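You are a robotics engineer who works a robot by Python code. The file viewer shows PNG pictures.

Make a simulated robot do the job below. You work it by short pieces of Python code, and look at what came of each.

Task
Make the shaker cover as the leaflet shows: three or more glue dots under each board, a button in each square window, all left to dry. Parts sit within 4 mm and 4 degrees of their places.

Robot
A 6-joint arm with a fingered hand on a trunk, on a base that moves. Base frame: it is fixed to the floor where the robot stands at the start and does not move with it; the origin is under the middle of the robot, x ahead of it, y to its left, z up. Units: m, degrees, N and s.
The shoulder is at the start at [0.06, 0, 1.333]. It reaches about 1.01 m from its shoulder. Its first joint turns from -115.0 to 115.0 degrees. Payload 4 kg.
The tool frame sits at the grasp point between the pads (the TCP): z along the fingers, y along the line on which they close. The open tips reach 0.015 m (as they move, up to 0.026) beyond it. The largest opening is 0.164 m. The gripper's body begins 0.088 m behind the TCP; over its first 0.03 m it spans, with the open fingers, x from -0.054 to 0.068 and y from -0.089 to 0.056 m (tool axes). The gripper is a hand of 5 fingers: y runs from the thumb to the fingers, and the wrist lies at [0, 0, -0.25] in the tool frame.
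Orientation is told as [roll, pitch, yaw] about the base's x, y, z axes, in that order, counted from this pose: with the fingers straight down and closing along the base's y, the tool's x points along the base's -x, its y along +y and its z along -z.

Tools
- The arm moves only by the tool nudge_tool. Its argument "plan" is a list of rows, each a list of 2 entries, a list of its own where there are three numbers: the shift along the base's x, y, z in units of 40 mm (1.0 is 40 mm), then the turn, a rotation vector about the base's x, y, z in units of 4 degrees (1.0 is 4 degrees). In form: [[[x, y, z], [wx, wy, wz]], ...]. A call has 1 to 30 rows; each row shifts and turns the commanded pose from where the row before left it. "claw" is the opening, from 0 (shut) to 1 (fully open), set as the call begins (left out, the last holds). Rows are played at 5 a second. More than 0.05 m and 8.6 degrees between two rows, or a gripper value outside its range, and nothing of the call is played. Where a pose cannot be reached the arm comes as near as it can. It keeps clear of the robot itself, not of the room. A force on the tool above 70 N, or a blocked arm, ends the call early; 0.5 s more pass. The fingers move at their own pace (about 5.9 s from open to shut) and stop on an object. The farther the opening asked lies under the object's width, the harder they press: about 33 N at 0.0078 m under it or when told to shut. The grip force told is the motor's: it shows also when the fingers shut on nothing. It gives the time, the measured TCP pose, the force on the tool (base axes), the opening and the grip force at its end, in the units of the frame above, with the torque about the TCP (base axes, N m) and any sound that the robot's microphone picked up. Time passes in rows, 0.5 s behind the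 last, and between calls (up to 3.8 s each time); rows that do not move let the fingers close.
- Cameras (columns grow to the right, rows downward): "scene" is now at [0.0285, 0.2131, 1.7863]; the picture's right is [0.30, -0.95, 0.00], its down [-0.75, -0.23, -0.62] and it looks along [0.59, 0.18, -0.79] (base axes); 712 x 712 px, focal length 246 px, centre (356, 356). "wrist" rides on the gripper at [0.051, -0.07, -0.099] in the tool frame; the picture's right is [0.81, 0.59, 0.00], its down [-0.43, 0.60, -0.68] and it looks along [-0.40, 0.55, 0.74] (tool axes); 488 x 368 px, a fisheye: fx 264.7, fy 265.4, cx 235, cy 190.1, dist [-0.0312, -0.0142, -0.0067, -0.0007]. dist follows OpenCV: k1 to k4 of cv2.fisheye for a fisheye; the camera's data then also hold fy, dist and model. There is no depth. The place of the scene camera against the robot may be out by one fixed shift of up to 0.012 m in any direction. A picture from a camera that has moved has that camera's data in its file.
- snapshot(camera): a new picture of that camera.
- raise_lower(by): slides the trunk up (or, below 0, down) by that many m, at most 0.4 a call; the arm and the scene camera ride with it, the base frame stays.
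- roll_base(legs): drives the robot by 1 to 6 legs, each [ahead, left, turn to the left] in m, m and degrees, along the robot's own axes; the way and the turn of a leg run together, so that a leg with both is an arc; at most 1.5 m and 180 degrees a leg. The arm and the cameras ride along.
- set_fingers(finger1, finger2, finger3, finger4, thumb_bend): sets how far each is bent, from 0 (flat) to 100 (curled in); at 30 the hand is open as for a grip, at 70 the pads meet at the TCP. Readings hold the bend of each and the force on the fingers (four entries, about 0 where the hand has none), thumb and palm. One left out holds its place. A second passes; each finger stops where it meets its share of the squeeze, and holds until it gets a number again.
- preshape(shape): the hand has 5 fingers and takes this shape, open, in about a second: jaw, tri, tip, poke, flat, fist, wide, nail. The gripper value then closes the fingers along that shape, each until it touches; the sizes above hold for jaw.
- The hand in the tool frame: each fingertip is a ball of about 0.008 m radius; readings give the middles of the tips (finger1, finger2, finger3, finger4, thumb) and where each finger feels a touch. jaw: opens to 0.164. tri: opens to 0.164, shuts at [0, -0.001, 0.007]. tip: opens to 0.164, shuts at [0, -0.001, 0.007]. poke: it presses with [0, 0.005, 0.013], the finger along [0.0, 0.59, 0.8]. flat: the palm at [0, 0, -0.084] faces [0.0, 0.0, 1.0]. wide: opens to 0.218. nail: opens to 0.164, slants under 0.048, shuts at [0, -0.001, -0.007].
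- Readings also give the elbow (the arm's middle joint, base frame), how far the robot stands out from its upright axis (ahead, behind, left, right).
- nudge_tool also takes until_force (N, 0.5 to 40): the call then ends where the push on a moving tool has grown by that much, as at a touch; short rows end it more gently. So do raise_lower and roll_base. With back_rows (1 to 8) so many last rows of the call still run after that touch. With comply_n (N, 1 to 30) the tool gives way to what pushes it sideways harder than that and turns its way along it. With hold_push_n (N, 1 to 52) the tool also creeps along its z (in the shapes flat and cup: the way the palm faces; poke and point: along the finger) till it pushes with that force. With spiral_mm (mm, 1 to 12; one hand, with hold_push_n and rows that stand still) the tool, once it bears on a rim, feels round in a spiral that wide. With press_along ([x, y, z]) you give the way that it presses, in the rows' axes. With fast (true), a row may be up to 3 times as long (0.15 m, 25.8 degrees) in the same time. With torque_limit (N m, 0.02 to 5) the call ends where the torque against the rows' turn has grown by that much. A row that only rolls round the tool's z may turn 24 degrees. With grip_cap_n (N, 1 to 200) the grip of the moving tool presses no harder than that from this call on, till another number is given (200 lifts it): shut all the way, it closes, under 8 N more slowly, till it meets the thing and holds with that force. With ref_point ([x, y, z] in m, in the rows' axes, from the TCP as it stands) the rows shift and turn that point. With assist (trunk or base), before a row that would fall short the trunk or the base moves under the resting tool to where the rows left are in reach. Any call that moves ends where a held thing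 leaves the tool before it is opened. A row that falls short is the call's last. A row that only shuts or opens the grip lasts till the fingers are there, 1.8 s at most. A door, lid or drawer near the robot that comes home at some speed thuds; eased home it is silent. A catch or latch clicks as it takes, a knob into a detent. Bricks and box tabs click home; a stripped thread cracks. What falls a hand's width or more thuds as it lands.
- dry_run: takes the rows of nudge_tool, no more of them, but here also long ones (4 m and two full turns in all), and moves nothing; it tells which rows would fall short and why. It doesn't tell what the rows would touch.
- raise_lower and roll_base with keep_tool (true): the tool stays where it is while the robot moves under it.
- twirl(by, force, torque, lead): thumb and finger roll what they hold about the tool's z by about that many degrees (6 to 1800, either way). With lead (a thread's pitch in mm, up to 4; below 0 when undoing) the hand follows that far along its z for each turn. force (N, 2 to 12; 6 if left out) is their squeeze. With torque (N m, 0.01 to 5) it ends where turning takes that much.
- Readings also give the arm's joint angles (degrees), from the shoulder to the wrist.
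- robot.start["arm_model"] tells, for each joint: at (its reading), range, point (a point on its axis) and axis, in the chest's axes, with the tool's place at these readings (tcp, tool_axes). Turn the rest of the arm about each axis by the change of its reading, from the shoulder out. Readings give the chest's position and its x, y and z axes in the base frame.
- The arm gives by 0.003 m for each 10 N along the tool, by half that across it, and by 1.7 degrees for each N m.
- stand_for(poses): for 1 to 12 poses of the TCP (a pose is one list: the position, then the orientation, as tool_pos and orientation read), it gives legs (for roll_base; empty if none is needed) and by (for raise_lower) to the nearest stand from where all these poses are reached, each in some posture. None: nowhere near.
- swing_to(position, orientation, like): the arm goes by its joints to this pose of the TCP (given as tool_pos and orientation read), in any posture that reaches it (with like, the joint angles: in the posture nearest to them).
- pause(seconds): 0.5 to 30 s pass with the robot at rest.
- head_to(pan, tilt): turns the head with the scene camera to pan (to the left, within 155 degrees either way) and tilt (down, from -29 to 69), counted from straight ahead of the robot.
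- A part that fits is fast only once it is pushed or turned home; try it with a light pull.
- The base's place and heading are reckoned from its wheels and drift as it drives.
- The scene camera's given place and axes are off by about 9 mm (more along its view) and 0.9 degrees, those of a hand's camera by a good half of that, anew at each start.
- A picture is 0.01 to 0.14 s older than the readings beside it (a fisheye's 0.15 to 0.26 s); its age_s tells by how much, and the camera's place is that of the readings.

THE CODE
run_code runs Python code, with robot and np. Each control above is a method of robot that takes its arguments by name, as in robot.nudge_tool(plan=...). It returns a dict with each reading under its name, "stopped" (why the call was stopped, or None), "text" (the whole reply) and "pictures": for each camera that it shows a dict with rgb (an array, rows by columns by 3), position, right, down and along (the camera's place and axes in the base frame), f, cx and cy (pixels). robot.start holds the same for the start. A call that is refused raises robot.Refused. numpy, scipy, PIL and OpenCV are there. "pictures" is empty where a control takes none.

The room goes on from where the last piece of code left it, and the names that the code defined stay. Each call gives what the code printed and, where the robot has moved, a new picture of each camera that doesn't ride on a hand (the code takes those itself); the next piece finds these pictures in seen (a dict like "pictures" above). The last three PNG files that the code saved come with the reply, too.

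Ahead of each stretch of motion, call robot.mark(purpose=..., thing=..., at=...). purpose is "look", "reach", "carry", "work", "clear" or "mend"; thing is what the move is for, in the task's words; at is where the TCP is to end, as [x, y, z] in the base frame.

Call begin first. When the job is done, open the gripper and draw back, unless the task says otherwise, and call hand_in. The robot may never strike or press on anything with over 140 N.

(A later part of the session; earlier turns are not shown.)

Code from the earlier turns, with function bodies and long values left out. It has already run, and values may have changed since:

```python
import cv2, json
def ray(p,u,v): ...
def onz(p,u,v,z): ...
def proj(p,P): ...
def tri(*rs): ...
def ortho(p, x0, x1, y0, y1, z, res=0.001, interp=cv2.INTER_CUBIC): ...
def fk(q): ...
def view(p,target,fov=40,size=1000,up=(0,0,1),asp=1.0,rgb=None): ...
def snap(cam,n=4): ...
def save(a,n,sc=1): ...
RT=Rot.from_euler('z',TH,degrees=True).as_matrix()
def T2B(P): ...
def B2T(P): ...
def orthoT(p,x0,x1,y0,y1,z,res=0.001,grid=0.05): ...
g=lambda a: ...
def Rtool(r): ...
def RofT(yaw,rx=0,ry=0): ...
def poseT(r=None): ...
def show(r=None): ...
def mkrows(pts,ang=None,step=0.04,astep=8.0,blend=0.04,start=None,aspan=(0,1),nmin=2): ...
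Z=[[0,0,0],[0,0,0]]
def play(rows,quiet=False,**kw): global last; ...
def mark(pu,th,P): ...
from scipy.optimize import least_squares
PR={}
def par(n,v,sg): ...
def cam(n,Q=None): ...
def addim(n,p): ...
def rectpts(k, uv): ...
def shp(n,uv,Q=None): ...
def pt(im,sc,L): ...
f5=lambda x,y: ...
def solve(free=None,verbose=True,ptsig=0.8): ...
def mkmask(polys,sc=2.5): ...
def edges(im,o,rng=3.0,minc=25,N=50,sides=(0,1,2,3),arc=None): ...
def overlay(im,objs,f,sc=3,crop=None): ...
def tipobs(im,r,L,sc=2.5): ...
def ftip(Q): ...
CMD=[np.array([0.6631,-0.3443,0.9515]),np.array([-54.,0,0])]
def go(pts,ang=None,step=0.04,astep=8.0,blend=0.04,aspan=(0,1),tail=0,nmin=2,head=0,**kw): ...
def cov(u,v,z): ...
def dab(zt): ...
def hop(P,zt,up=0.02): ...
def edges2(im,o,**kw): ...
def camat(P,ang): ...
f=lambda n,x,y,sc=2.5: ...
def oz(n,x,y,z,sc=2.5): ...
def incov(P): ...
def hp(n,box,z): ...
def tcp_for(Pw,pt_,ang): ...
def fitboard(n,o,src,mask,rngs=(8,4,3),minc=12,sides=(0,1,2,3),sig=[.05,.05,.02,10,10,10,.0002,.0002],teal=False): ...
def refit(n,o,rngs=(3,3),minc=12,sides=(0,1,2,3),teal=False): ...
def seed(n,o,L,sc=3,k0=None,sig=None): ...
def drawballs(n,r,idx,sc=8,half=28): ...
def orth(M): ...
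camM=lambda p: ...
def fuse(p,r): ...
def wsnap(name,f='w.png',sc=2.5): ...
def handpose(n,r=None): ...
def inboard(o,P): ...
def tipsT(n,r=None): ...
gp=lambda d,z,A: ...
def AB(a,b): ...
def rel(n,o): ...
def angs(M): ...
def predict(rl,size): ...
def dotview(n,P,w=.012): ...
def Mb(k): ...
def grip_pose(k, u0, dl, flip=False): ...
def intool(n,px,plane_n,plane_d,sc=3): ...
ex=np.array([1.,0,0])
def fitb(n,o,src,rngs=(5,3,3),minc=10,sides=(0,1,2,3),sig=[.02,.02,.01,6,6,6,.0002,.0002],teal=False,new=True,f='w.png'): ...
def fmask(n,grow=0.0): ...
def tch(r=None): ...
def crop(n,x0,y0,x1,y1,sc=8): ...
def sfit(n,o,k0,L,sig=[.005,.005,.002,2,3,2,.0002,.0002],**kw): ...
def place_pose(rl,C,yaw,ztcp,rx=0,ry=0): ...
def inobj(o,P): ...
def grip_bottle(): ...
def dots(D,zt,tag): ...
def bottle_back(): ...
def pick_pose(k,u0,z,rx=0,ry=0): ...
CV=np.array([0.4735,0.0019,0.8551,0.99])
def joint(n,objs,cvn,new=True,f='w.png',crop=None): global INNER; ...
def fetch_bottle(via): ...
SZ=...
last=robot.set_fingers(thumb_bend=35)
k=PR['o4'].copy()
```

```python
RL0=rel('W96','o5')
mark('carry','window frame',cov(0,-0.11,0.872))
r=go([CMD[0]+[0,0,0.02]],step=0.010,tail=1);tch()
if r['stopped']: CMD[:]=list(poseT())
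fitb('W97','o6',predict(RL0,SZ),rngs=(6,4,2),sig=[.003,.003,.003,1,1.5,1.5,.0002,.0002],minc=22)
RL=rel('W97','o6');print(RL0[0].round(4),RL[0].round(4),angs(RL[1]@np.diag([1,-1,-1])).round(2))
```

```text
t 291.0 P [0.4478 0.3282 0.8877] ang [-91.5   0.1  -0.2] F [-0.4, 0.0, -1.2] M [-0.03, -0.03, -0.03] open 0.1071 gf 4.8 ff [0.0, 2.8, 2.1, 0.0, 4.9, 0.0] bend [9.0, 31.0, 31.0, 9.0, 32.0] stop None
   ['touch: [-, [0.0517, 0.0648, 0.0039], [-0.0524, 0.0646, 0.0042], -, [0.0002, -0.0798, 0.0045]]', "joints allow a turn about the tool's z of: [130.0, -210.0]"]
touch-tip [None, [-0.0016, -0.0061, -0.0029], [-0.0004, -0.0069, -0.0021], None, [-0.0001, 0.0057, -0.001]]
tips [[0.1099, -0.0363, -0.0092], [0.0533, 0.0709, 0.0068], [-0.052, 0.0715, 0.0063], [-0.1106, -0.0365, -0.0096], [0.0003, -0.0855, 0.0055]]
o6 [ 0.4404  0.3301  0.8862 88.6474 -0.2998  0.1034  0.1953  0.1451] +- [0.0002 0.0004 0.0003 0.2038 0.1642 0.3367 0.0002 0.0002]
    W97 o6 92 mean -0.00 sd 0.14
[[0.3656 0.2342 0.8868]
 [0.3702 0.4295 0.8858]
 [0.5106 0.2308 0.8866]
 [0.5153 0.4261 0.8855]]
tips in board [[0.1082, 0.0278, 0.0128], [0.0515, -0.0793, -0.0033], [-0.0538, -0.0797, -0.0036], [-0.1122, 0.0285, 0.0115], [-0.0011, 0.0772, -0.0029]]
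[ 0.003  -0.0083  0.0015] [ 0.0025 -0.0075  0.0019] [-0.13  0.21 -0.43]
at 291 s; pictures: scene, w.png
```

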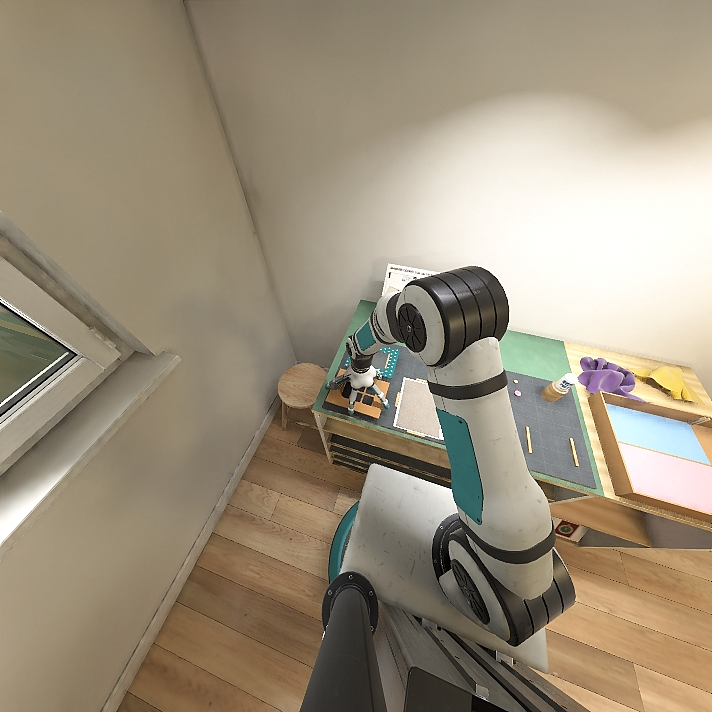

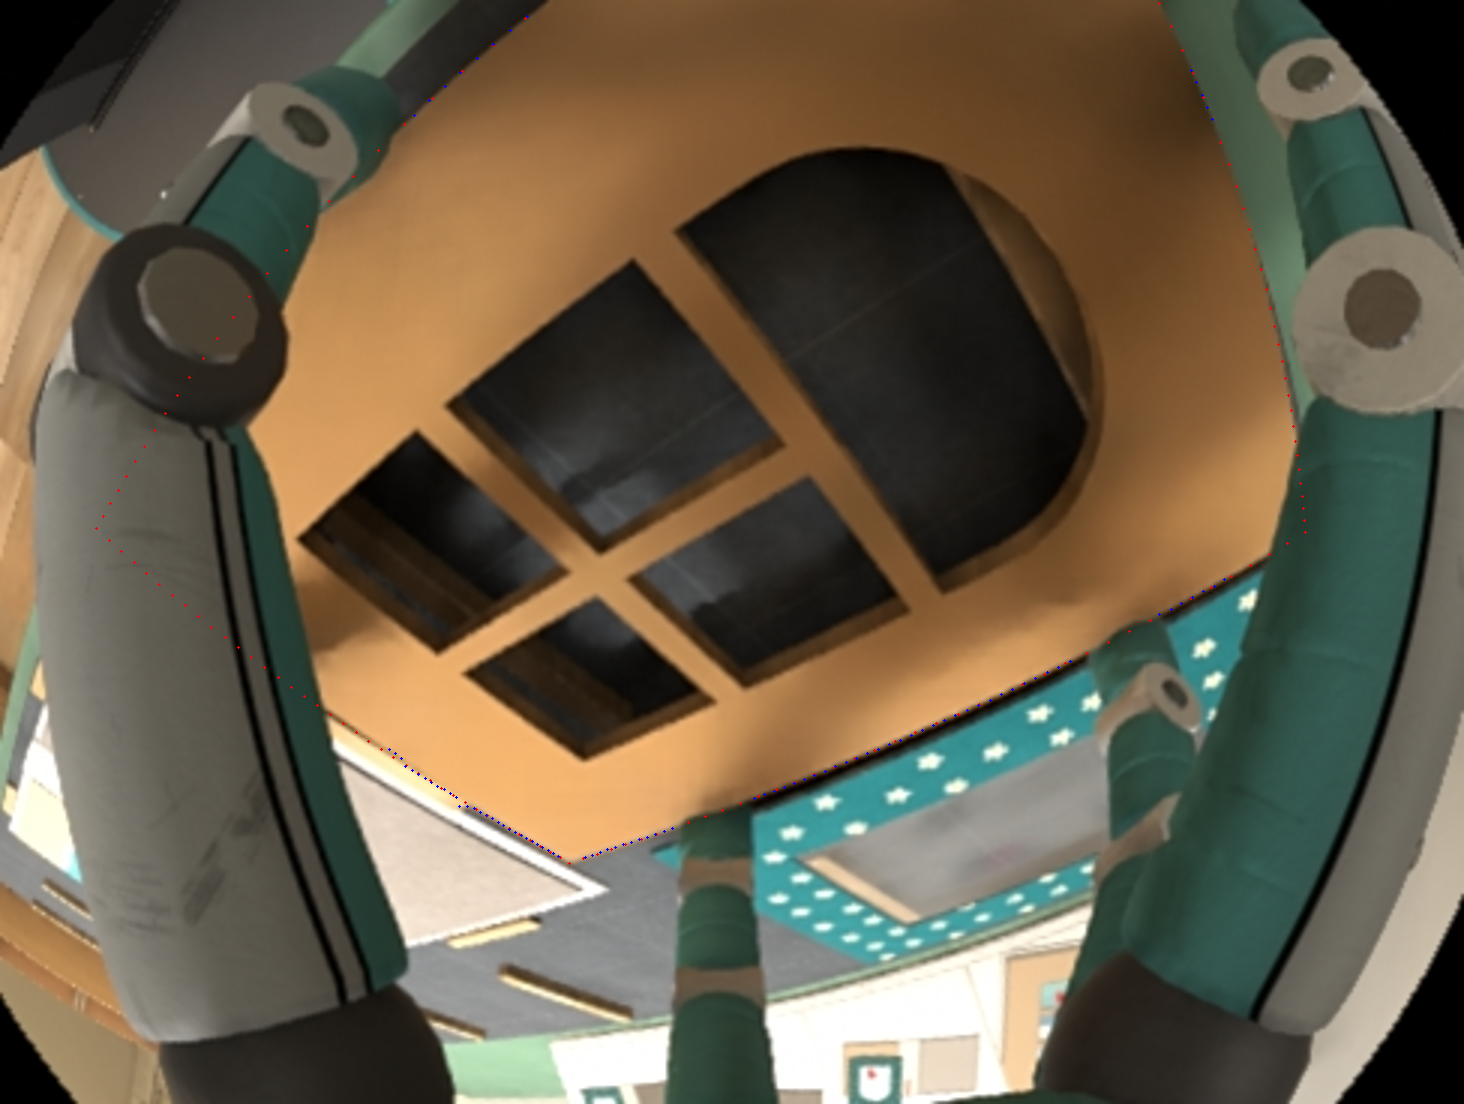

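```python
TGT=cov(0.0003,-0.1020,0)
PL,aL=place_pose(RL,TGT,CV[3],0.880,rx=1.4);print(PL,aL)
mark('carry','window frame',[PL[0],PL[1],0.870])
r=go([[0.452,0.27,0.897],[0.47,-0.06,0.895],PL],ang=aL,step=0.045,astep=8.3,blend=0.04,aspan=(0.0,0.95),tail=1);tch()
if r['stopped']: CMD[:]=list(poseT())
k=predict(RL,SZ);print('pred',incov(k[:3]),k[2:6])
fitb('W98','o7',k,rngs=(4,2,2),sig=[.003,.003,.003,1,1.5,1.5,.0002,.0002],minc=22,f=None)
overlay('W98',['o7','cover'],'w.png')
RL1=rel('W98','o7');print(RL1[0].round(4),angs(RL1[1]@np.diag([1,-1,-1])).round(2));print(incov(PR['o7'][:3]),incov(tipsT('W98')),tipsT('W98')[:,2])
```

```text
[ 0.47315256 -0.10765143  0.88      ] [np.float64(-179.14622388425502), 1.4, 0]
t 294.5 P [ 0.4709 -0.1051  0.8803] ang [-179.2    1.5   -0.1] F [0.5, -0.6, -0.5] M [-0.03, 0.0, 0.0] open 0.1071 gf 4.9 ff [0.1, 2.8, 2.1, 0.0, 4.9, 0.0] bend [9.0, 31.0, 31.0, 9.0, 32.0] stop None
   ['touch: [-, [0.0516, 0.0648, 0.0042], [-0.0521, 0.0652, 0.0046], -, [-0.0003, -0.0797, 0.0049]]', "joints allow a turn about the tool's z of: [100.0, -240.0]"]
touch-tip [None, [-0.0017, -0.0061, -0.0026], [-0.0001, -0.0063, -0.0017], None, [-0.0006, 0.0058, -0.0006]]
tips [[0.1099, -0.0363, -0.0092], [0.0533, 0.0709, 0.0068], [-0.052, 0.0715, 0.0063], [-0.1106, -0.0365, -0.0096], [0.0003, -0.0855, 0.0055]]
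pred [-0.00191654 -0.09941042] [0.87863647 0.93805344 1.70206856 0.35580102]
o7 [ 0.4734 -0.0982  0.8781  0.9842  1.2997  0.2509  0.1953  0.1451] +- [0.0004 0.0003 0.0004 0.3508 0.4783 0.2639 0.0002 0.0002]
    W98 o7 68 mean 0.00 sd 0.09
[[ 0.3745 -0.0273  0.8802]
 [ 0.5698 -0.024   0.8794]
 [ 0.377  -0.1724  0.8769]
 [ 0.5722 -0.169   0.8761]]
tips in board [[0.108, 0.0273, 0.0133], [0.0512, -0.0796, -0.0034], [-0.0541, -0.0799, -0.0036], [-0.1125, 0.0283, 0.0121], [-0.0013, 0.077, -0.0021]]
[ 0.0028 -0.0078  0.0023] [-0.2  -0.13 -0.41]
[-0.00186325 -0.10006013] [[ 0.10621198 -0.07303291]
 [ 0.04928079 -0.1795915 ]
 [-0.05602174 -0.17981984]
 [-0.11428606 -0.07203891]
 [-0.00316463 -0.02308087]] [0.89160476 0.87274987 0.87291057 0.89133096 0.87780475]
at 295 s; pictures: scene, w.png
```

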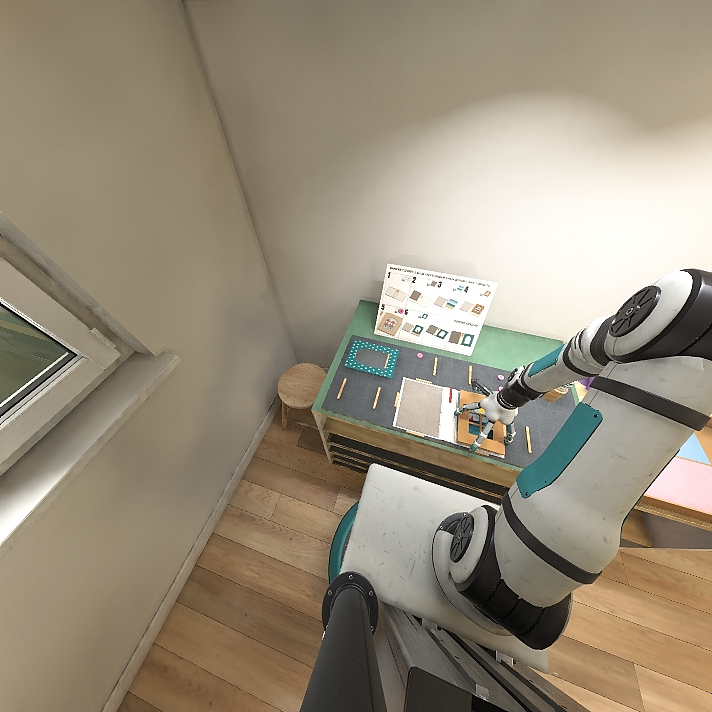

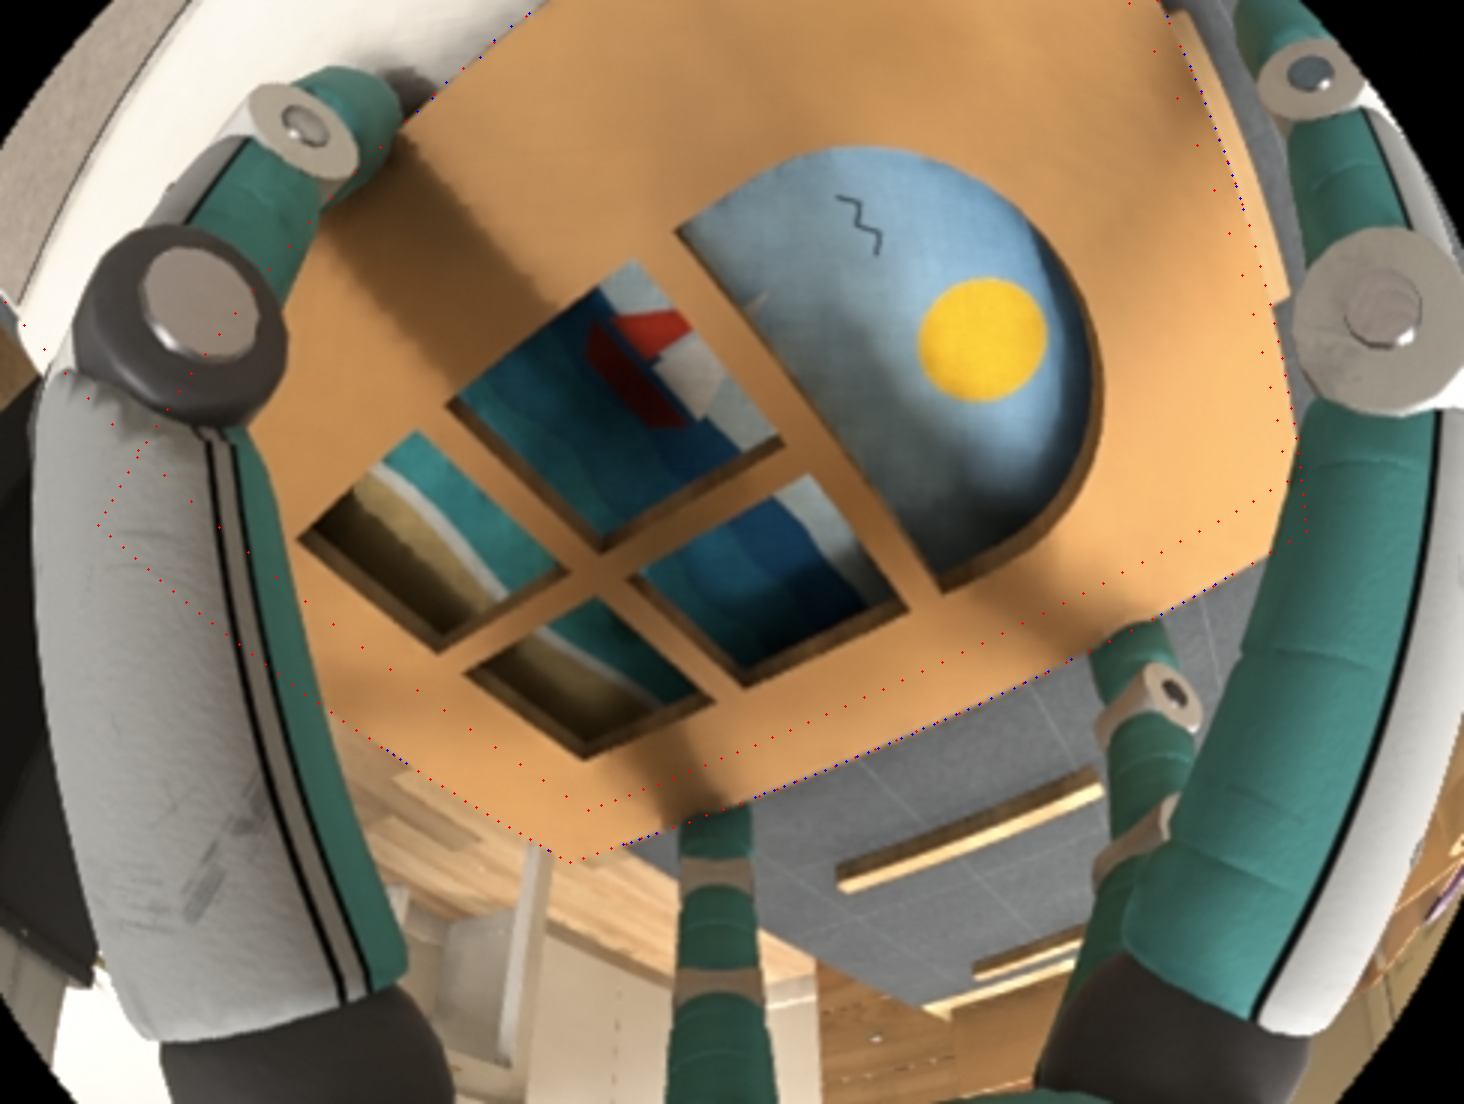

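```python
r=go([CMD[0]+[0.0012,-0.0015,-0.0102]],step=0.005,tail=1);tch()
k=predict(RL1,SZ);print('pred',incov(k[:3]),k[2:6])
fitb('W99','o8',k,rngs=(2,2),sig=[.003,.003,.003,1,1.5,1.5,.0002,.0002],minc=18,f=None)
overlay('W99',['o8','cover'],'w.png')
print(incov(PR['o8'][:3]),incov(tipsT('W99')),tipsT('W99')[:,2])
# the sun as a landmark on the picture below
print('sun now',incov(oz('W98',983,340,0.8572,3)),'sun W89',incov(oz('W89',818,451,0.8572,3)),'W90',inobj('cv4',oz('W90',696,214,0.8572,3)))
print('sun in picture',inboard('p2',oz('W79',811,420,PR['p2'][2],3)))
```

```text
t 295.5 P [ 0.473  -0.1071  0.8697] ang [-179.2    1.4   -0.1] F [-0.5, 0.4, 0.0] M [-0.05, -0.04, -0.03] open 0.1071 gf 5.5 ff [0.0, 3.4, 2.4, 0.1, 4.8, 0.0] bend [9.0, 31.0, 31.0, 9.0, 32.0] stop None
   ['touch: [-, [0.0515, 0.0663, 0.0056], [-0.0526, 0.0659, 0.0051], -, [0.0006, -0.08, 0.0047]]', "joints allow a turn about the tool's z of: [100.0, -240.0]"]
touch-tip [None, [-0.0018, -0.0046, -0.0012], [-0.0006, -0.006, -0.0014], None, [0.0003, 0.0055, -0.0008]]
tips [[0.1099, -0.0363, -0.0092], [0.0533, 0.0709, 0.0068], [-0.052, 0.0719, 0.0065], [-0.1106, -0.0365, -0.0096], [0.0003, -0.0855, 0.0055]]
pred [ 0.00043852 -0.10122253] [0.86763682 1.00210541 1.26288865 0.32714145]
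o8 [ 0.476  -0.1001  0.8682  0.852   1.2509  0.4748  0.1953  0.145 ] +- [0.0004 0.0002 0.0004 0.2611 0.3785 0.2006 0.0002 0.0002]
    W99 o8 77 mean -0.02 sd 0.17
[[ 0.3773 -0.029   0.8706]
 [ 0.5726 -0.0261  0.869 ]
 [ 0.3794 -0.174   0.8674]
 [ 0.5748 -0.1711  0.8658]]
tips in board [[0.1075, 0.0278, 0.0137], [0.051, -0.0793, -0.0031], [-0.0543, -0.0803, -0.0038], [-0.113, 0.028, 0.012], [-0.0019, 0.0771, -0.0019]]
[ 0.00076083 -0.10199552] [[ 0.10844743 -0.07476283]
 [ 0.05158236 -0.18137561]
 [-0.05372037 -0.18208774]
 [-0.11205154 -0.07395509]
 [-0.00098879 -0.02490767]] [0.88168014 0.86293236 0.86301714 0.88168624 0.86800286]
sun now [ 0.04891586 -0.10952325] sun W89 [ 0.04874759 -0.10924407] W90 [ 0.04831018 -0.11020903]
sun in picture [ 0.04695648 -0.00834801  0.00002475]
at 296 s; pictures: scene, w.png
```

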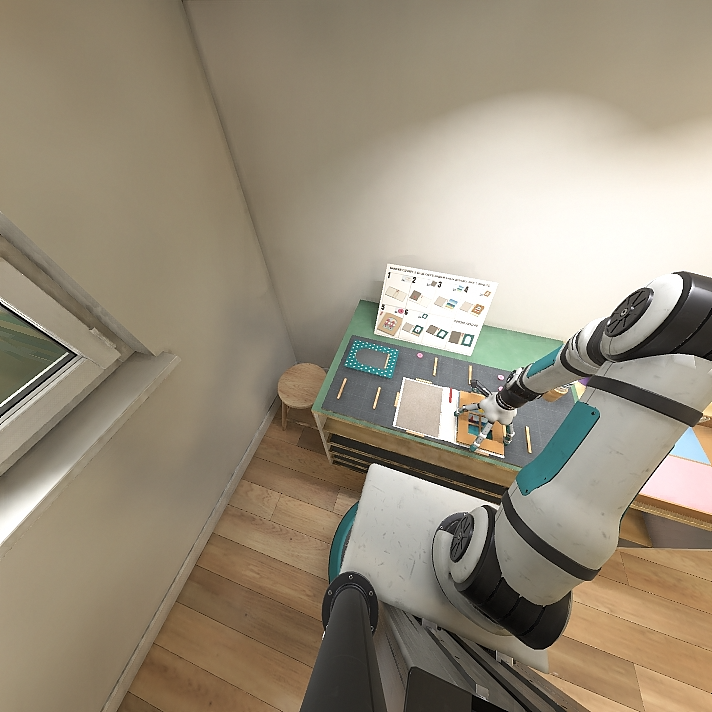

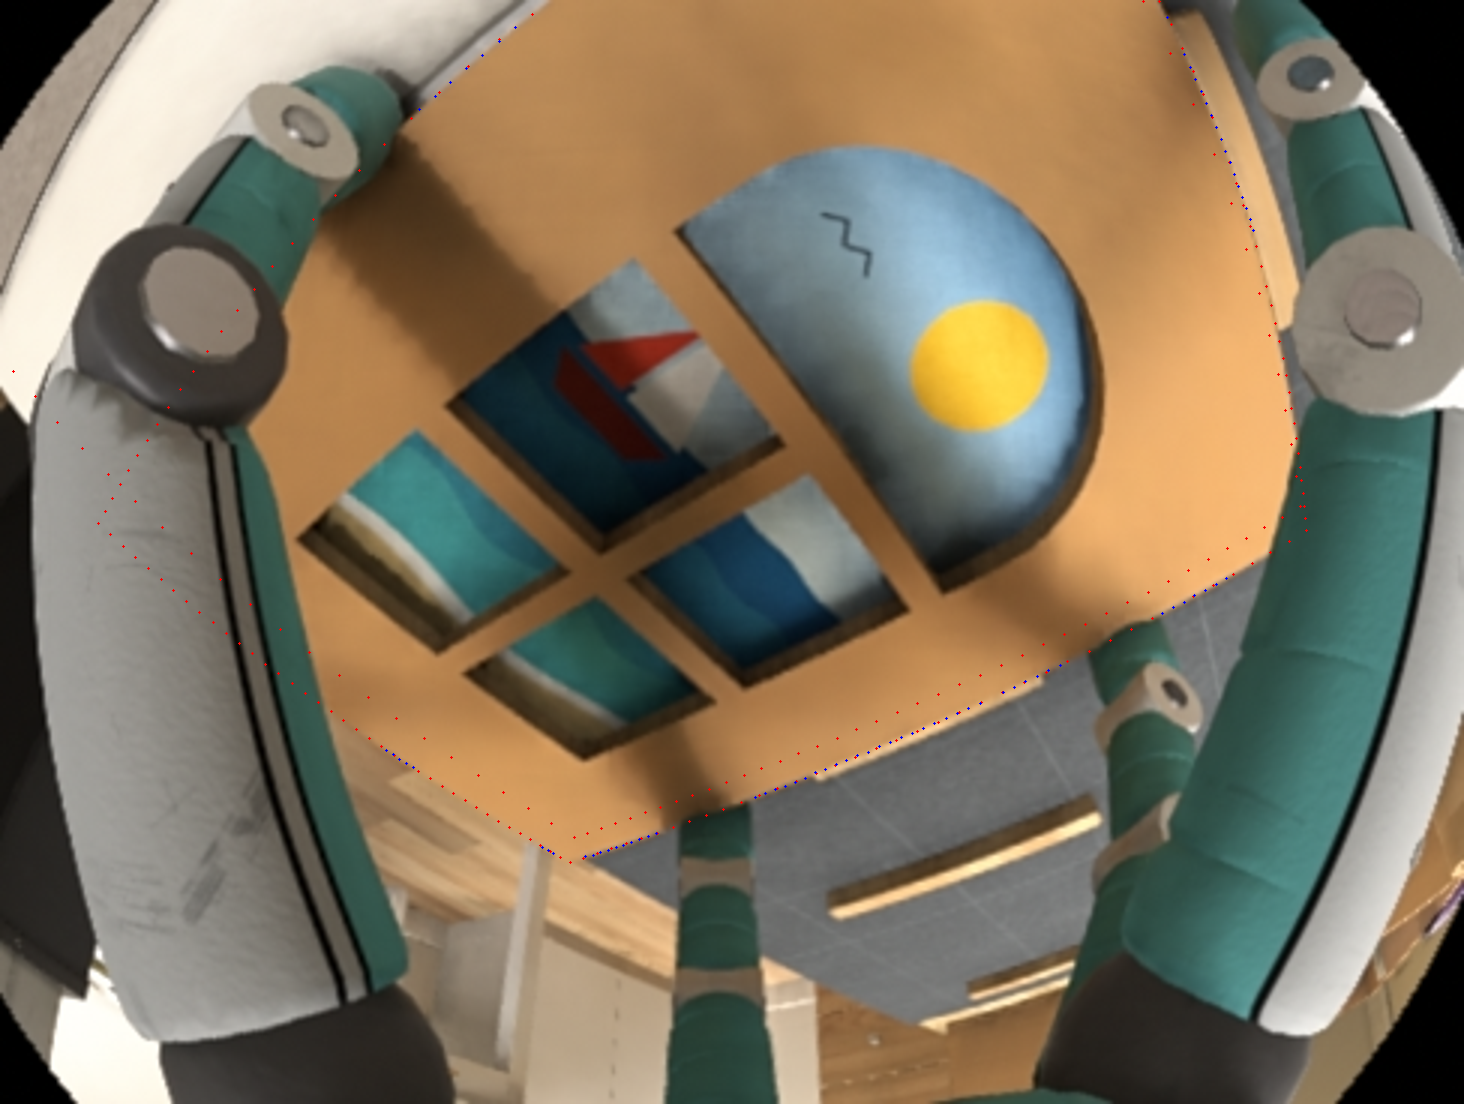

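```python
mark('clear','window frame',[CMD[0][0],CMD[0][1],0.94])
play([Z]*4,claw=1.0);tch()
if max(last['finger forces'])<0.9:
    r=go([[CMD[0][0],CMD[0][1],0.925],[0.505,-0.12,0.955]],ang=[-180,0,0],step=0.03,blend=0.03,aspan=(0.3,1),tail=1)
    par('o9',np.r_[cov(0.0005,-0.1016,0.8622),1.0,0,0,SZ],[.004,.004,.001,2,.05,.05,.0002,.0002])
    joint('W100',['o9'],'cv5')
    save(orthoT(cam('W100'),0.35,0.6,-0.2,0.03,0.862,res=0.00025),'m.png')
```

```text
t 296.6 P [ 0.473  -0.1071  0.8696] ang [-179.2    1.5   -0.1] F [-0.3, -0.4, 0.7] M [-0.04, 0.01, -0.06] open 0.1614 gf 0.1 ff [0.0, 0.2, 0.1, 0.0, 0.0, 0.0] bend [9.0, 30.0, 30.0, 10.0, 31.0] stop None
   ['mean force: [-0.09, -0.02, 0.2]', "joints allow a turn about the tool's z of: [100.0, -240.0]"]
t 298.2 P [ 0.5063 -0.1196  0.9534] ang [-180.1   -0.1    0. ] F [-0.1, 0.0, 0.4] M [0.01, 0.03, -0.01] open 0.1634 gf 0.2 ff [0.1, 0.0, 0.0, 0.0, 0.0, 0.1] bend [30.0, 30.0, 30.0, 29.0, 29.0] stop None
   ["joints allow a turn about the tool's z of: [90.0, -240.0]"]
cv5 [0.4737 0.0017 0.8552 0.9585 0.0005 0.0007 0.2056 0.3599] +- [0.0009 0.0009 0.0003 0.2629 0.02   0.02   0.0004 0.0005]
eW100 [-0.     -0.      0.      0.2012 -0.0625  0.0141] +- [0.0005 0.0005 0.0006 0.142  0.1444 0.2512]
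o9 [ 0.4764 -0.0993  0.861   0.7834 -0.0091  0.0055  0.1954  0.1449] +- [0.0007 0.0008 0.0005 0.265  0.0497 0.0492 0.0002 0.0002]
    W100 cv5 68 mean -0.02 sd 0.08
    W100 o9 173 mean 0.05 sd 0.17
o9 in cover [ 0.001  -0.1011] dyaw -0.18
at 298 s; pictures: scene, w.png, m.png
```

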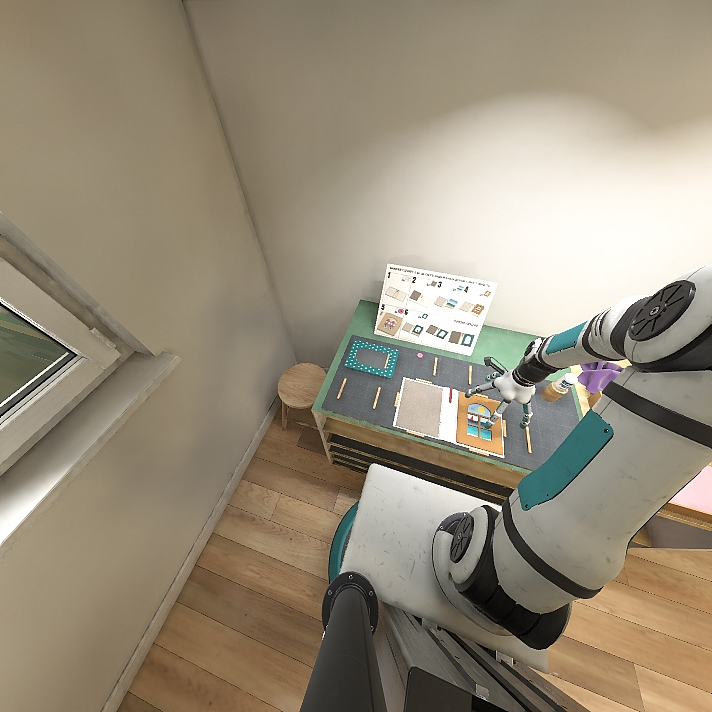

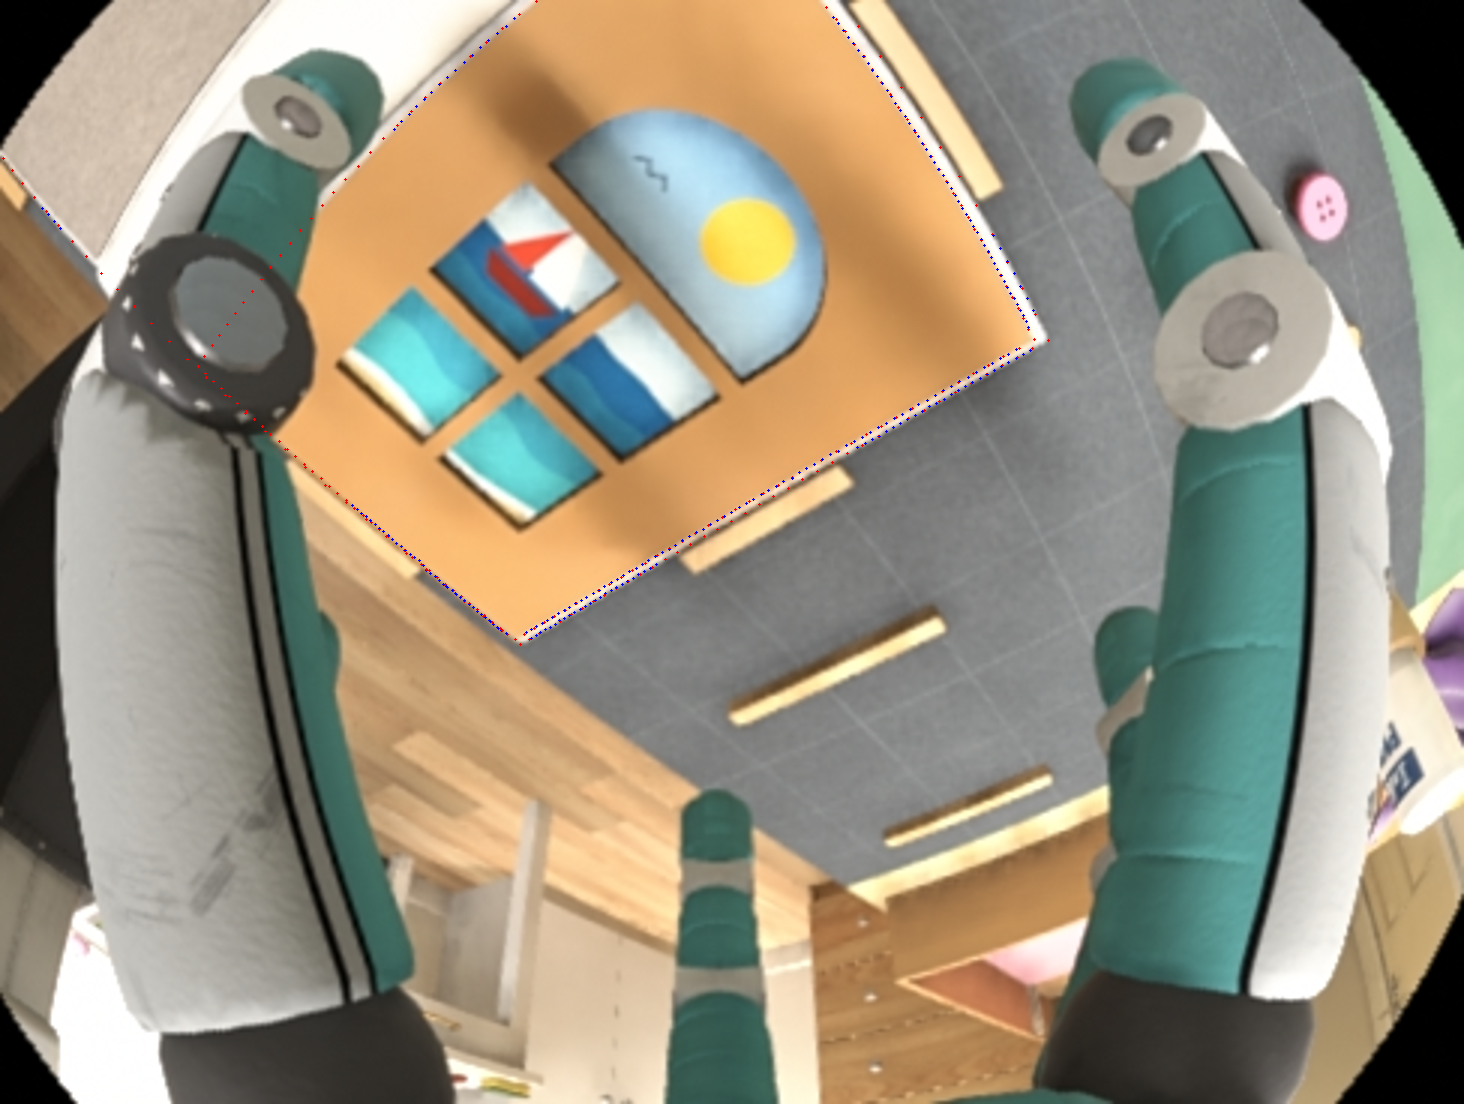

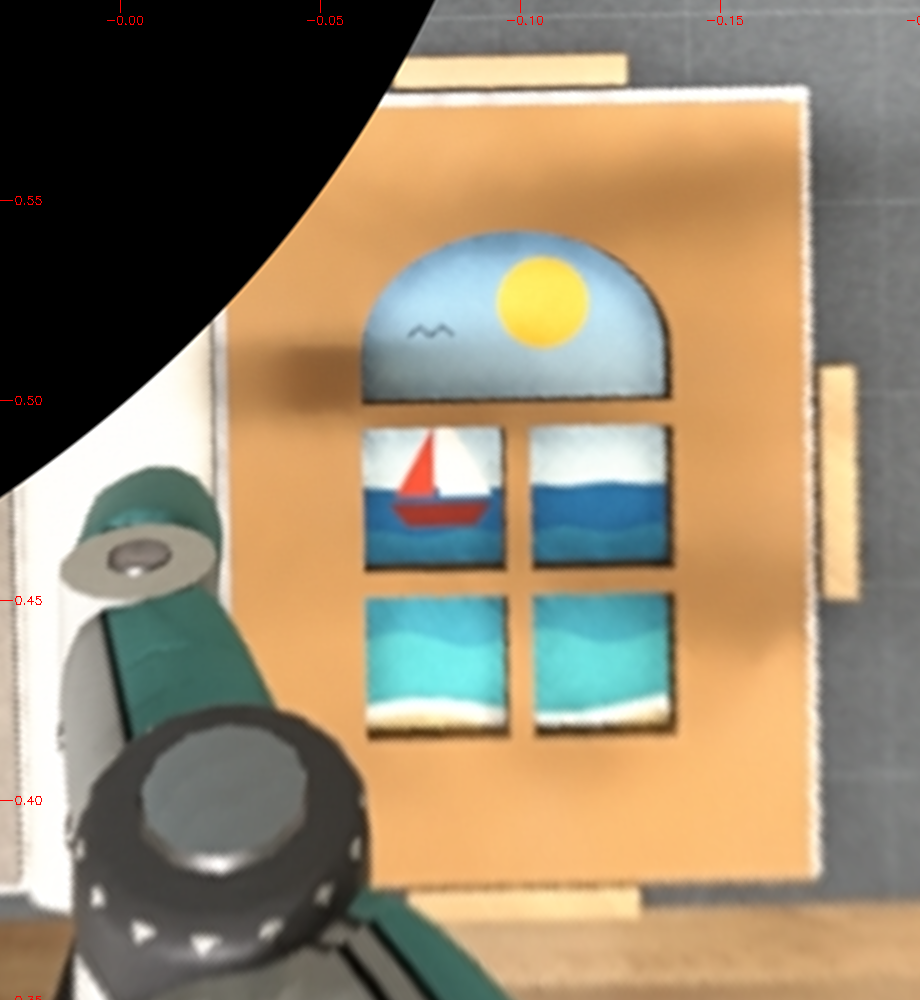

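```python
def fr(u,v,z):
    k=PR['o9'];a=np.radians(k[3]);return np.array([k[0]+u*np.cos(a)-v*np.sin(a),k[1]+u*np.sin(a)+v*np.cos(a),z])
WIN=[fr(-0.001,0.021,0),fr(-0.001,-0.021,0),fr(-0.043,0.021,0),fr(-0.043,-0.021,0)];print(np.round(WIN,4))
bD=oz('W79',1231,312,0.8563,3);print(bD,PR['bD'])
mark('reach','button',[bD[0],bD[1],0.857])
last=robot.preshape(shape='nail');show();print(last['fingertips'])
r=go([[0.62,0.04,0.955],[bD[0]-0.004,bD[1]-0.004,0.93],[bD[0],bD[1],0.885]],ang=[-112,0,0],step=0.018,blend=0.04,aspan=(0,0.6),tail=1,claw=0.2,grip_cap_n=5);print(last['fingertips'])
p=wsnap('W101',sc=3);addim('W101',p)
```

```text
[[ 0.4751 -0.0783  0.    ]
 [ 0.4756 -0.1203  0.    ]
 [ 0.4331 -0.0789  0.    ]
 [ 0.4337 -0.1209  0.    ]]
[0.69803514 0.14028415 0.8563    ] [0.69765662 0.14026149 0.85627782 0.01090893]
t 299.1 P [ 0.5062 -0.1195  0.9533] ang [-180.1   -0.    -0.1] F [0.4, -0.1, -0.9] M [-0.02, -0.01, -0.03] open 0.1635 gf 0.1 ff [0.1, 0.0, 0.0, 0.0, 0.0, 0.0] bend [9.0, 30.0, 30.0, 4.0, 25.0] stop None
[[0.1088, -0.0349, -0.0073], [0.0531, 0.0733, 0.0072], [-0.0531, 0.0733, 0.006], [-0.1105, -0.0357, -0.0087], [0.0002, -0.0901, 0.0061]]
t 304.3 P [0.6977 0.1414 0.8825] ang [-112.    -0.2   -0.1] F [-0.3, 0.1, 1.1] M [0.01, -0.02, 0.02] open 0.0337 gf 0.0 ff [0.0, 0.1, 0.0, 0.0, 0.1, 0.0] bend [0.0, 68.0, 68.0, 0.0, 56.0] stop None
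   ["joints allow a turn about the tool's z of: [130.0, -200.0]"]
[[0.1105, -0.0355, -0.0089], [0.0142, 0.0196, -0.0081], [-0.0138, 0.0196, -0.0076], [-0.1131, -0.0378, -0.0112], [-0.0005, -0.0247, -0.0078]]
at 304 s; pictures: scene, w.png
```

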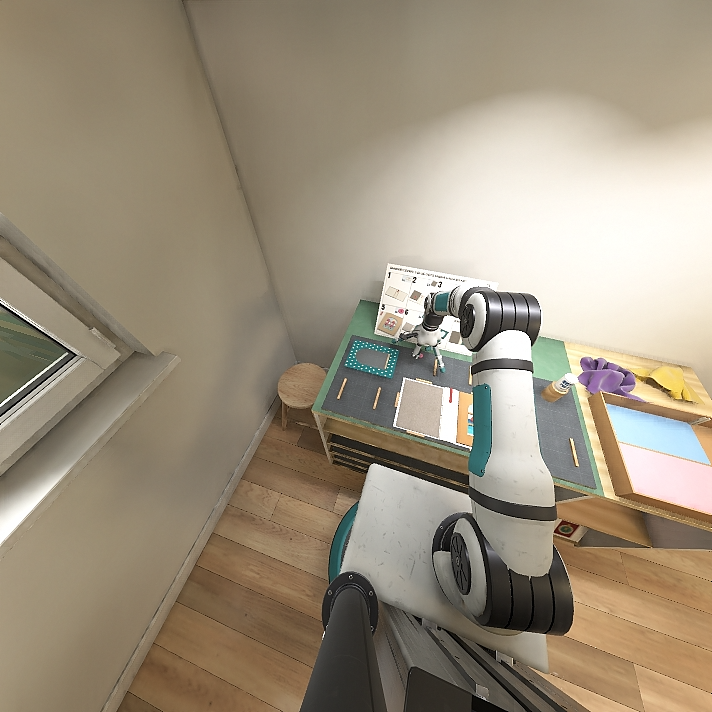

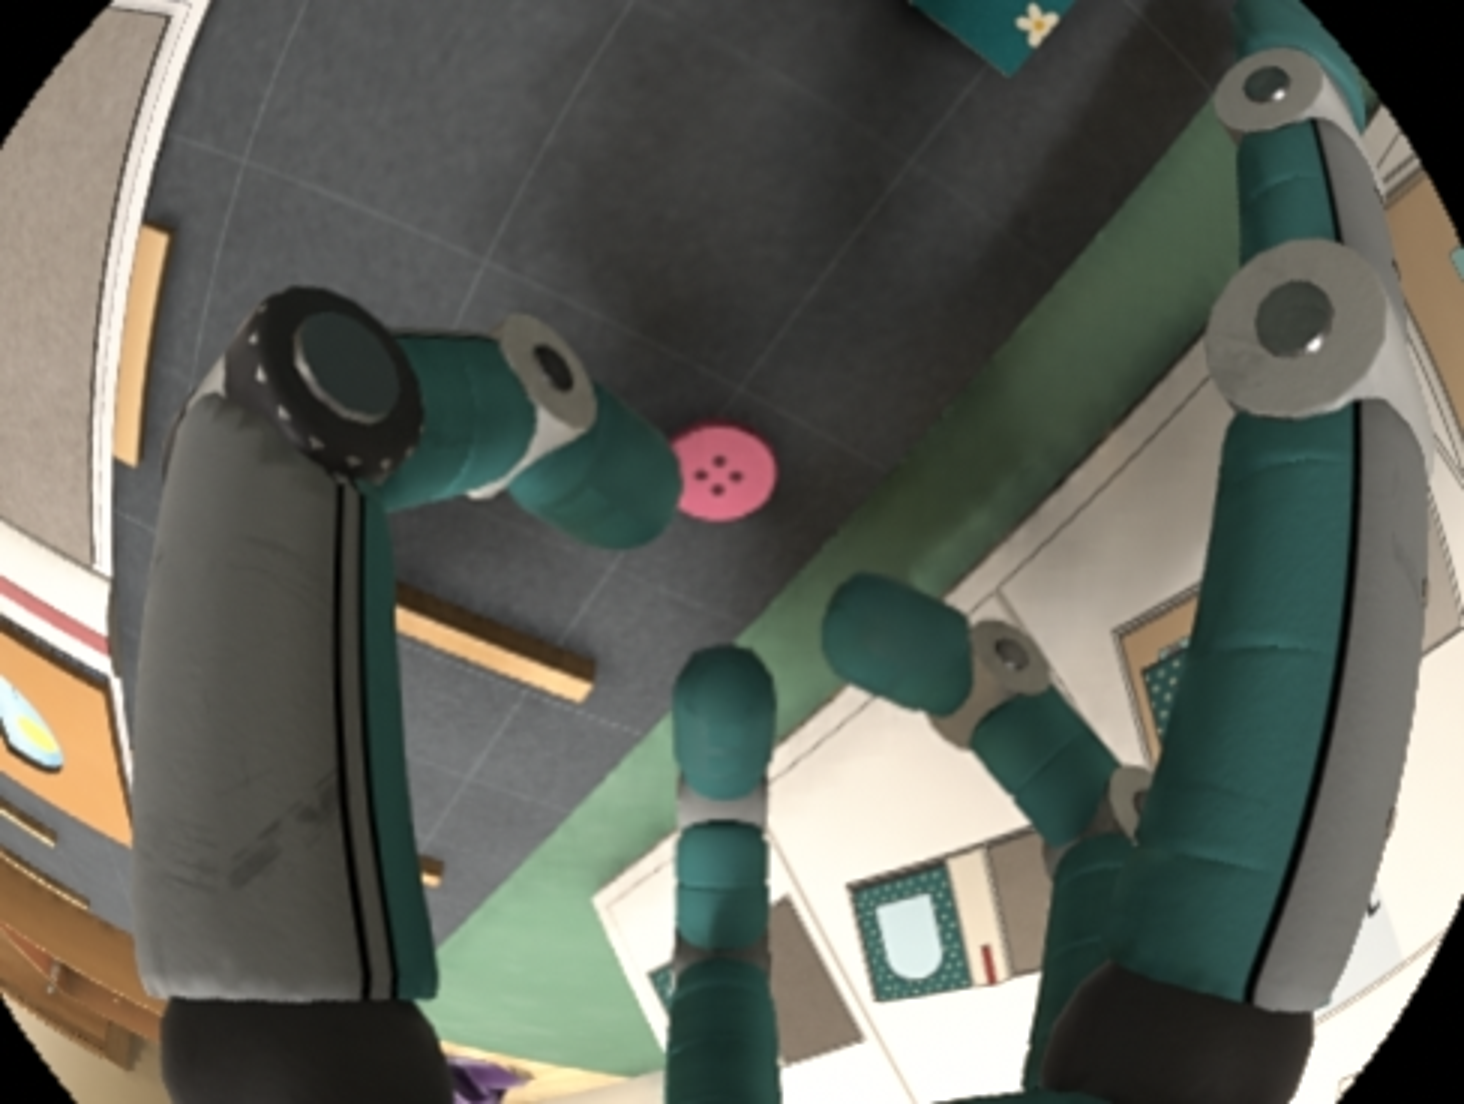

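```python
def tri2(L,sc=3):
    A=np.zeros((3,3));b=np.zeros(3)
    for n,(u,v) in L:
        o,d=ray(cam(n),(u+.5)/sc-.5,(v+.5)/sc-.5);d=d/np.linalg.norm(d);M=np.eye(3)-np.outer(d,d);A+=M;b+=M@o
    return B2T(np.linalg.solve(A,b))
print(tri2([('W79',(862,851)),('W101',(975,853))]).round(4),tri2([('W79',(917,1012)),('W101',(1003,982))]).round(4))
print([intool('W101',q,ex,dd).round(4) for q,dd in zip([(553,368),(345,366)],(0.0105,0.0135))])
def btn(n,P0,z):
    p=cam(n);a=p['rgb'].astype(float);m=((a[...,0]-a[...,1])/(a[...,0]+10)>0.12)&(a[...,2]>a[...,1]*1.03)&(a[...,0]>90)
    u0=proj(p,T2B(np.array([P0[0],P0[1],z])))[0]
    nl,lab,st,ce=cv2.connectedComponentsWithStats(m.astype(np.uint8));c=[i for i in range(1,nl) if st[i,4]>40];i=min(c,key=lambda i:np.hypot(*(ce[i]-u0)))
    mm=(lab==i);mm&=a[...,0]>0.8*np.median(a[...,0][mm])
    ct=max(cv2.findContours(mm.astype(np.uint8),cv2.RETR_EXTERNAL,cv2.CHAIN_APPROX_NONE)[0],key=len)[:,0]
    Q=np.array([B2T(onz(p,u,v,z))[:2] for u,v in ct])
    so=least_squares(lambda x:np.r_[np.hypot(*(Q-x[:2]).T)-x[2],(x[2]-0.0105)*3],np.r_[Q.mean(0),0.0105],loss='cauchy',f_scale=0.0004)
    return so.x
print(btn('W101',bD,0.8563),oz('W101',718,475,0.8563,3));print(tipsT('W101').round(4),handpose('W101')[0],CMD)
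```

```text
[ 1.1085 -0.1313  0.7079] [ 1.0492 -0.0817  0.8511]
[array([ 0.0105, -0.0464, -0.017 ]), array([ 0.0135, -0.0652, -0.0474])]
[0.6982505  0.14044226 0.01000853] [0.69795552 0.14047423 0.8563    ]
[[0.7065 0.2579 0.8917]
 [0.7216 0.148  0.8914]
 [0.7112 0.122  0.8909]
 [0.6208 0.0514 0.8946]
 [0.675  0.1509 0.891 ]] [0.69707824 0.14155485 0.88224497] [array([0.69803514, 0.14028415, 0.885     ]), array([-112.,    0.,    0.])]
at 304 s; pictures: none, as the robot has not moved
```

```python
def ony(n,q,y,sc=3):
    o,d=ray(cam(n),(q[0]+.5)/sc-.5,(q[1]+.5)/sc-.5);o=B2T(o);d=RT.T@d;return o+(y-o[1])/d[1]*d
for n,L in [('W101',[(594,905),(665,1050)]),('W79',[(640,797),(675,920)]),('W78',[(1116,412),(1183,492),(1392,735),(1460,850)])]:
    y=oz(n,*L[0],0.851,3)[1];print(n,[ony(n,q,y).round(4) for q in L])
```

```text
W101 [array([ 0.7687, -0.0592,  0.8512]), array([ 0.8025, -0.0592,  0.9072])]
W79 [array([ 0.7649, -0.0594,  0.8511]), array([ 0.7847, -0.0594,  0.8866])]
W78 [array([ 0.7661, -0.0626,  0.8513]), array([ 0.778 , -0.0626,  0.8959]), array([ 0.8837, -0.0626,  0.9849]), array([ 0.9491, -0.0626,  1.0401])]
at 304 s; pictures: none, as the robot has not moved
```

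```python
bD=np.array([0.6981,0.1404,0.8563])
r=go([[0.6984,0.1395,0.846]],step=0.005,until_force=3);tch()
p=wsnap('W102',sc=3);addim('W102',p);print(tipsT('W102').round(4),btn('W102',bD,0.8563))
```

```text
t 306.7 P [0.698  0.1392 0.8526] ang [-112.    -0.2   -0.2] F [0.8, 1.0, 2.3] M [0.01, -0.04, 0.02] open 0.0334 gf 0.1 ff [0.0, 1.4, 0.0, 0.0, 0.3, 0.0] bend [0.0, 67.0, 68.0, 0.0, 56.0] stop stopped in row 9: the force on the tool changed by as much as was asked; the commanded pose now lies on the row's line, as far along as the tool got
   ['touch: [-, [0.0141, 0.0181, 0.0], -, -, -]', "joints allow a turn about the tool's z of: [130.0, -200.0]", "stopped in row 9: the force on the tool changed by as much as was asked; the commanded pose now lies on the row's line, as far along as the tool got"]
touch-tip [None, [0.0, -0.0015, 0.0077], None, None, None]
tips [[0.1105, -0.0355, -0.0089], [0.0141, 0.0196, -0.0077], [-0.0138, 0.0196, -0.0076], [-0.1131, -0.0378, -0.0112], [-0.0005, -0.0247, -0.0078]]
[[0.7075 0.2551 0.8616]
 [0.7226 0.1451 0.8608]
 [0.7122 0.1192 0.8607]
 [0.6219 0.0485 0.8642]
 [0.6761 0.1481 0.8607]] [0.69813887 0.14064191 0.01009486]
at 307 s; pictures: scene, w.png
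```

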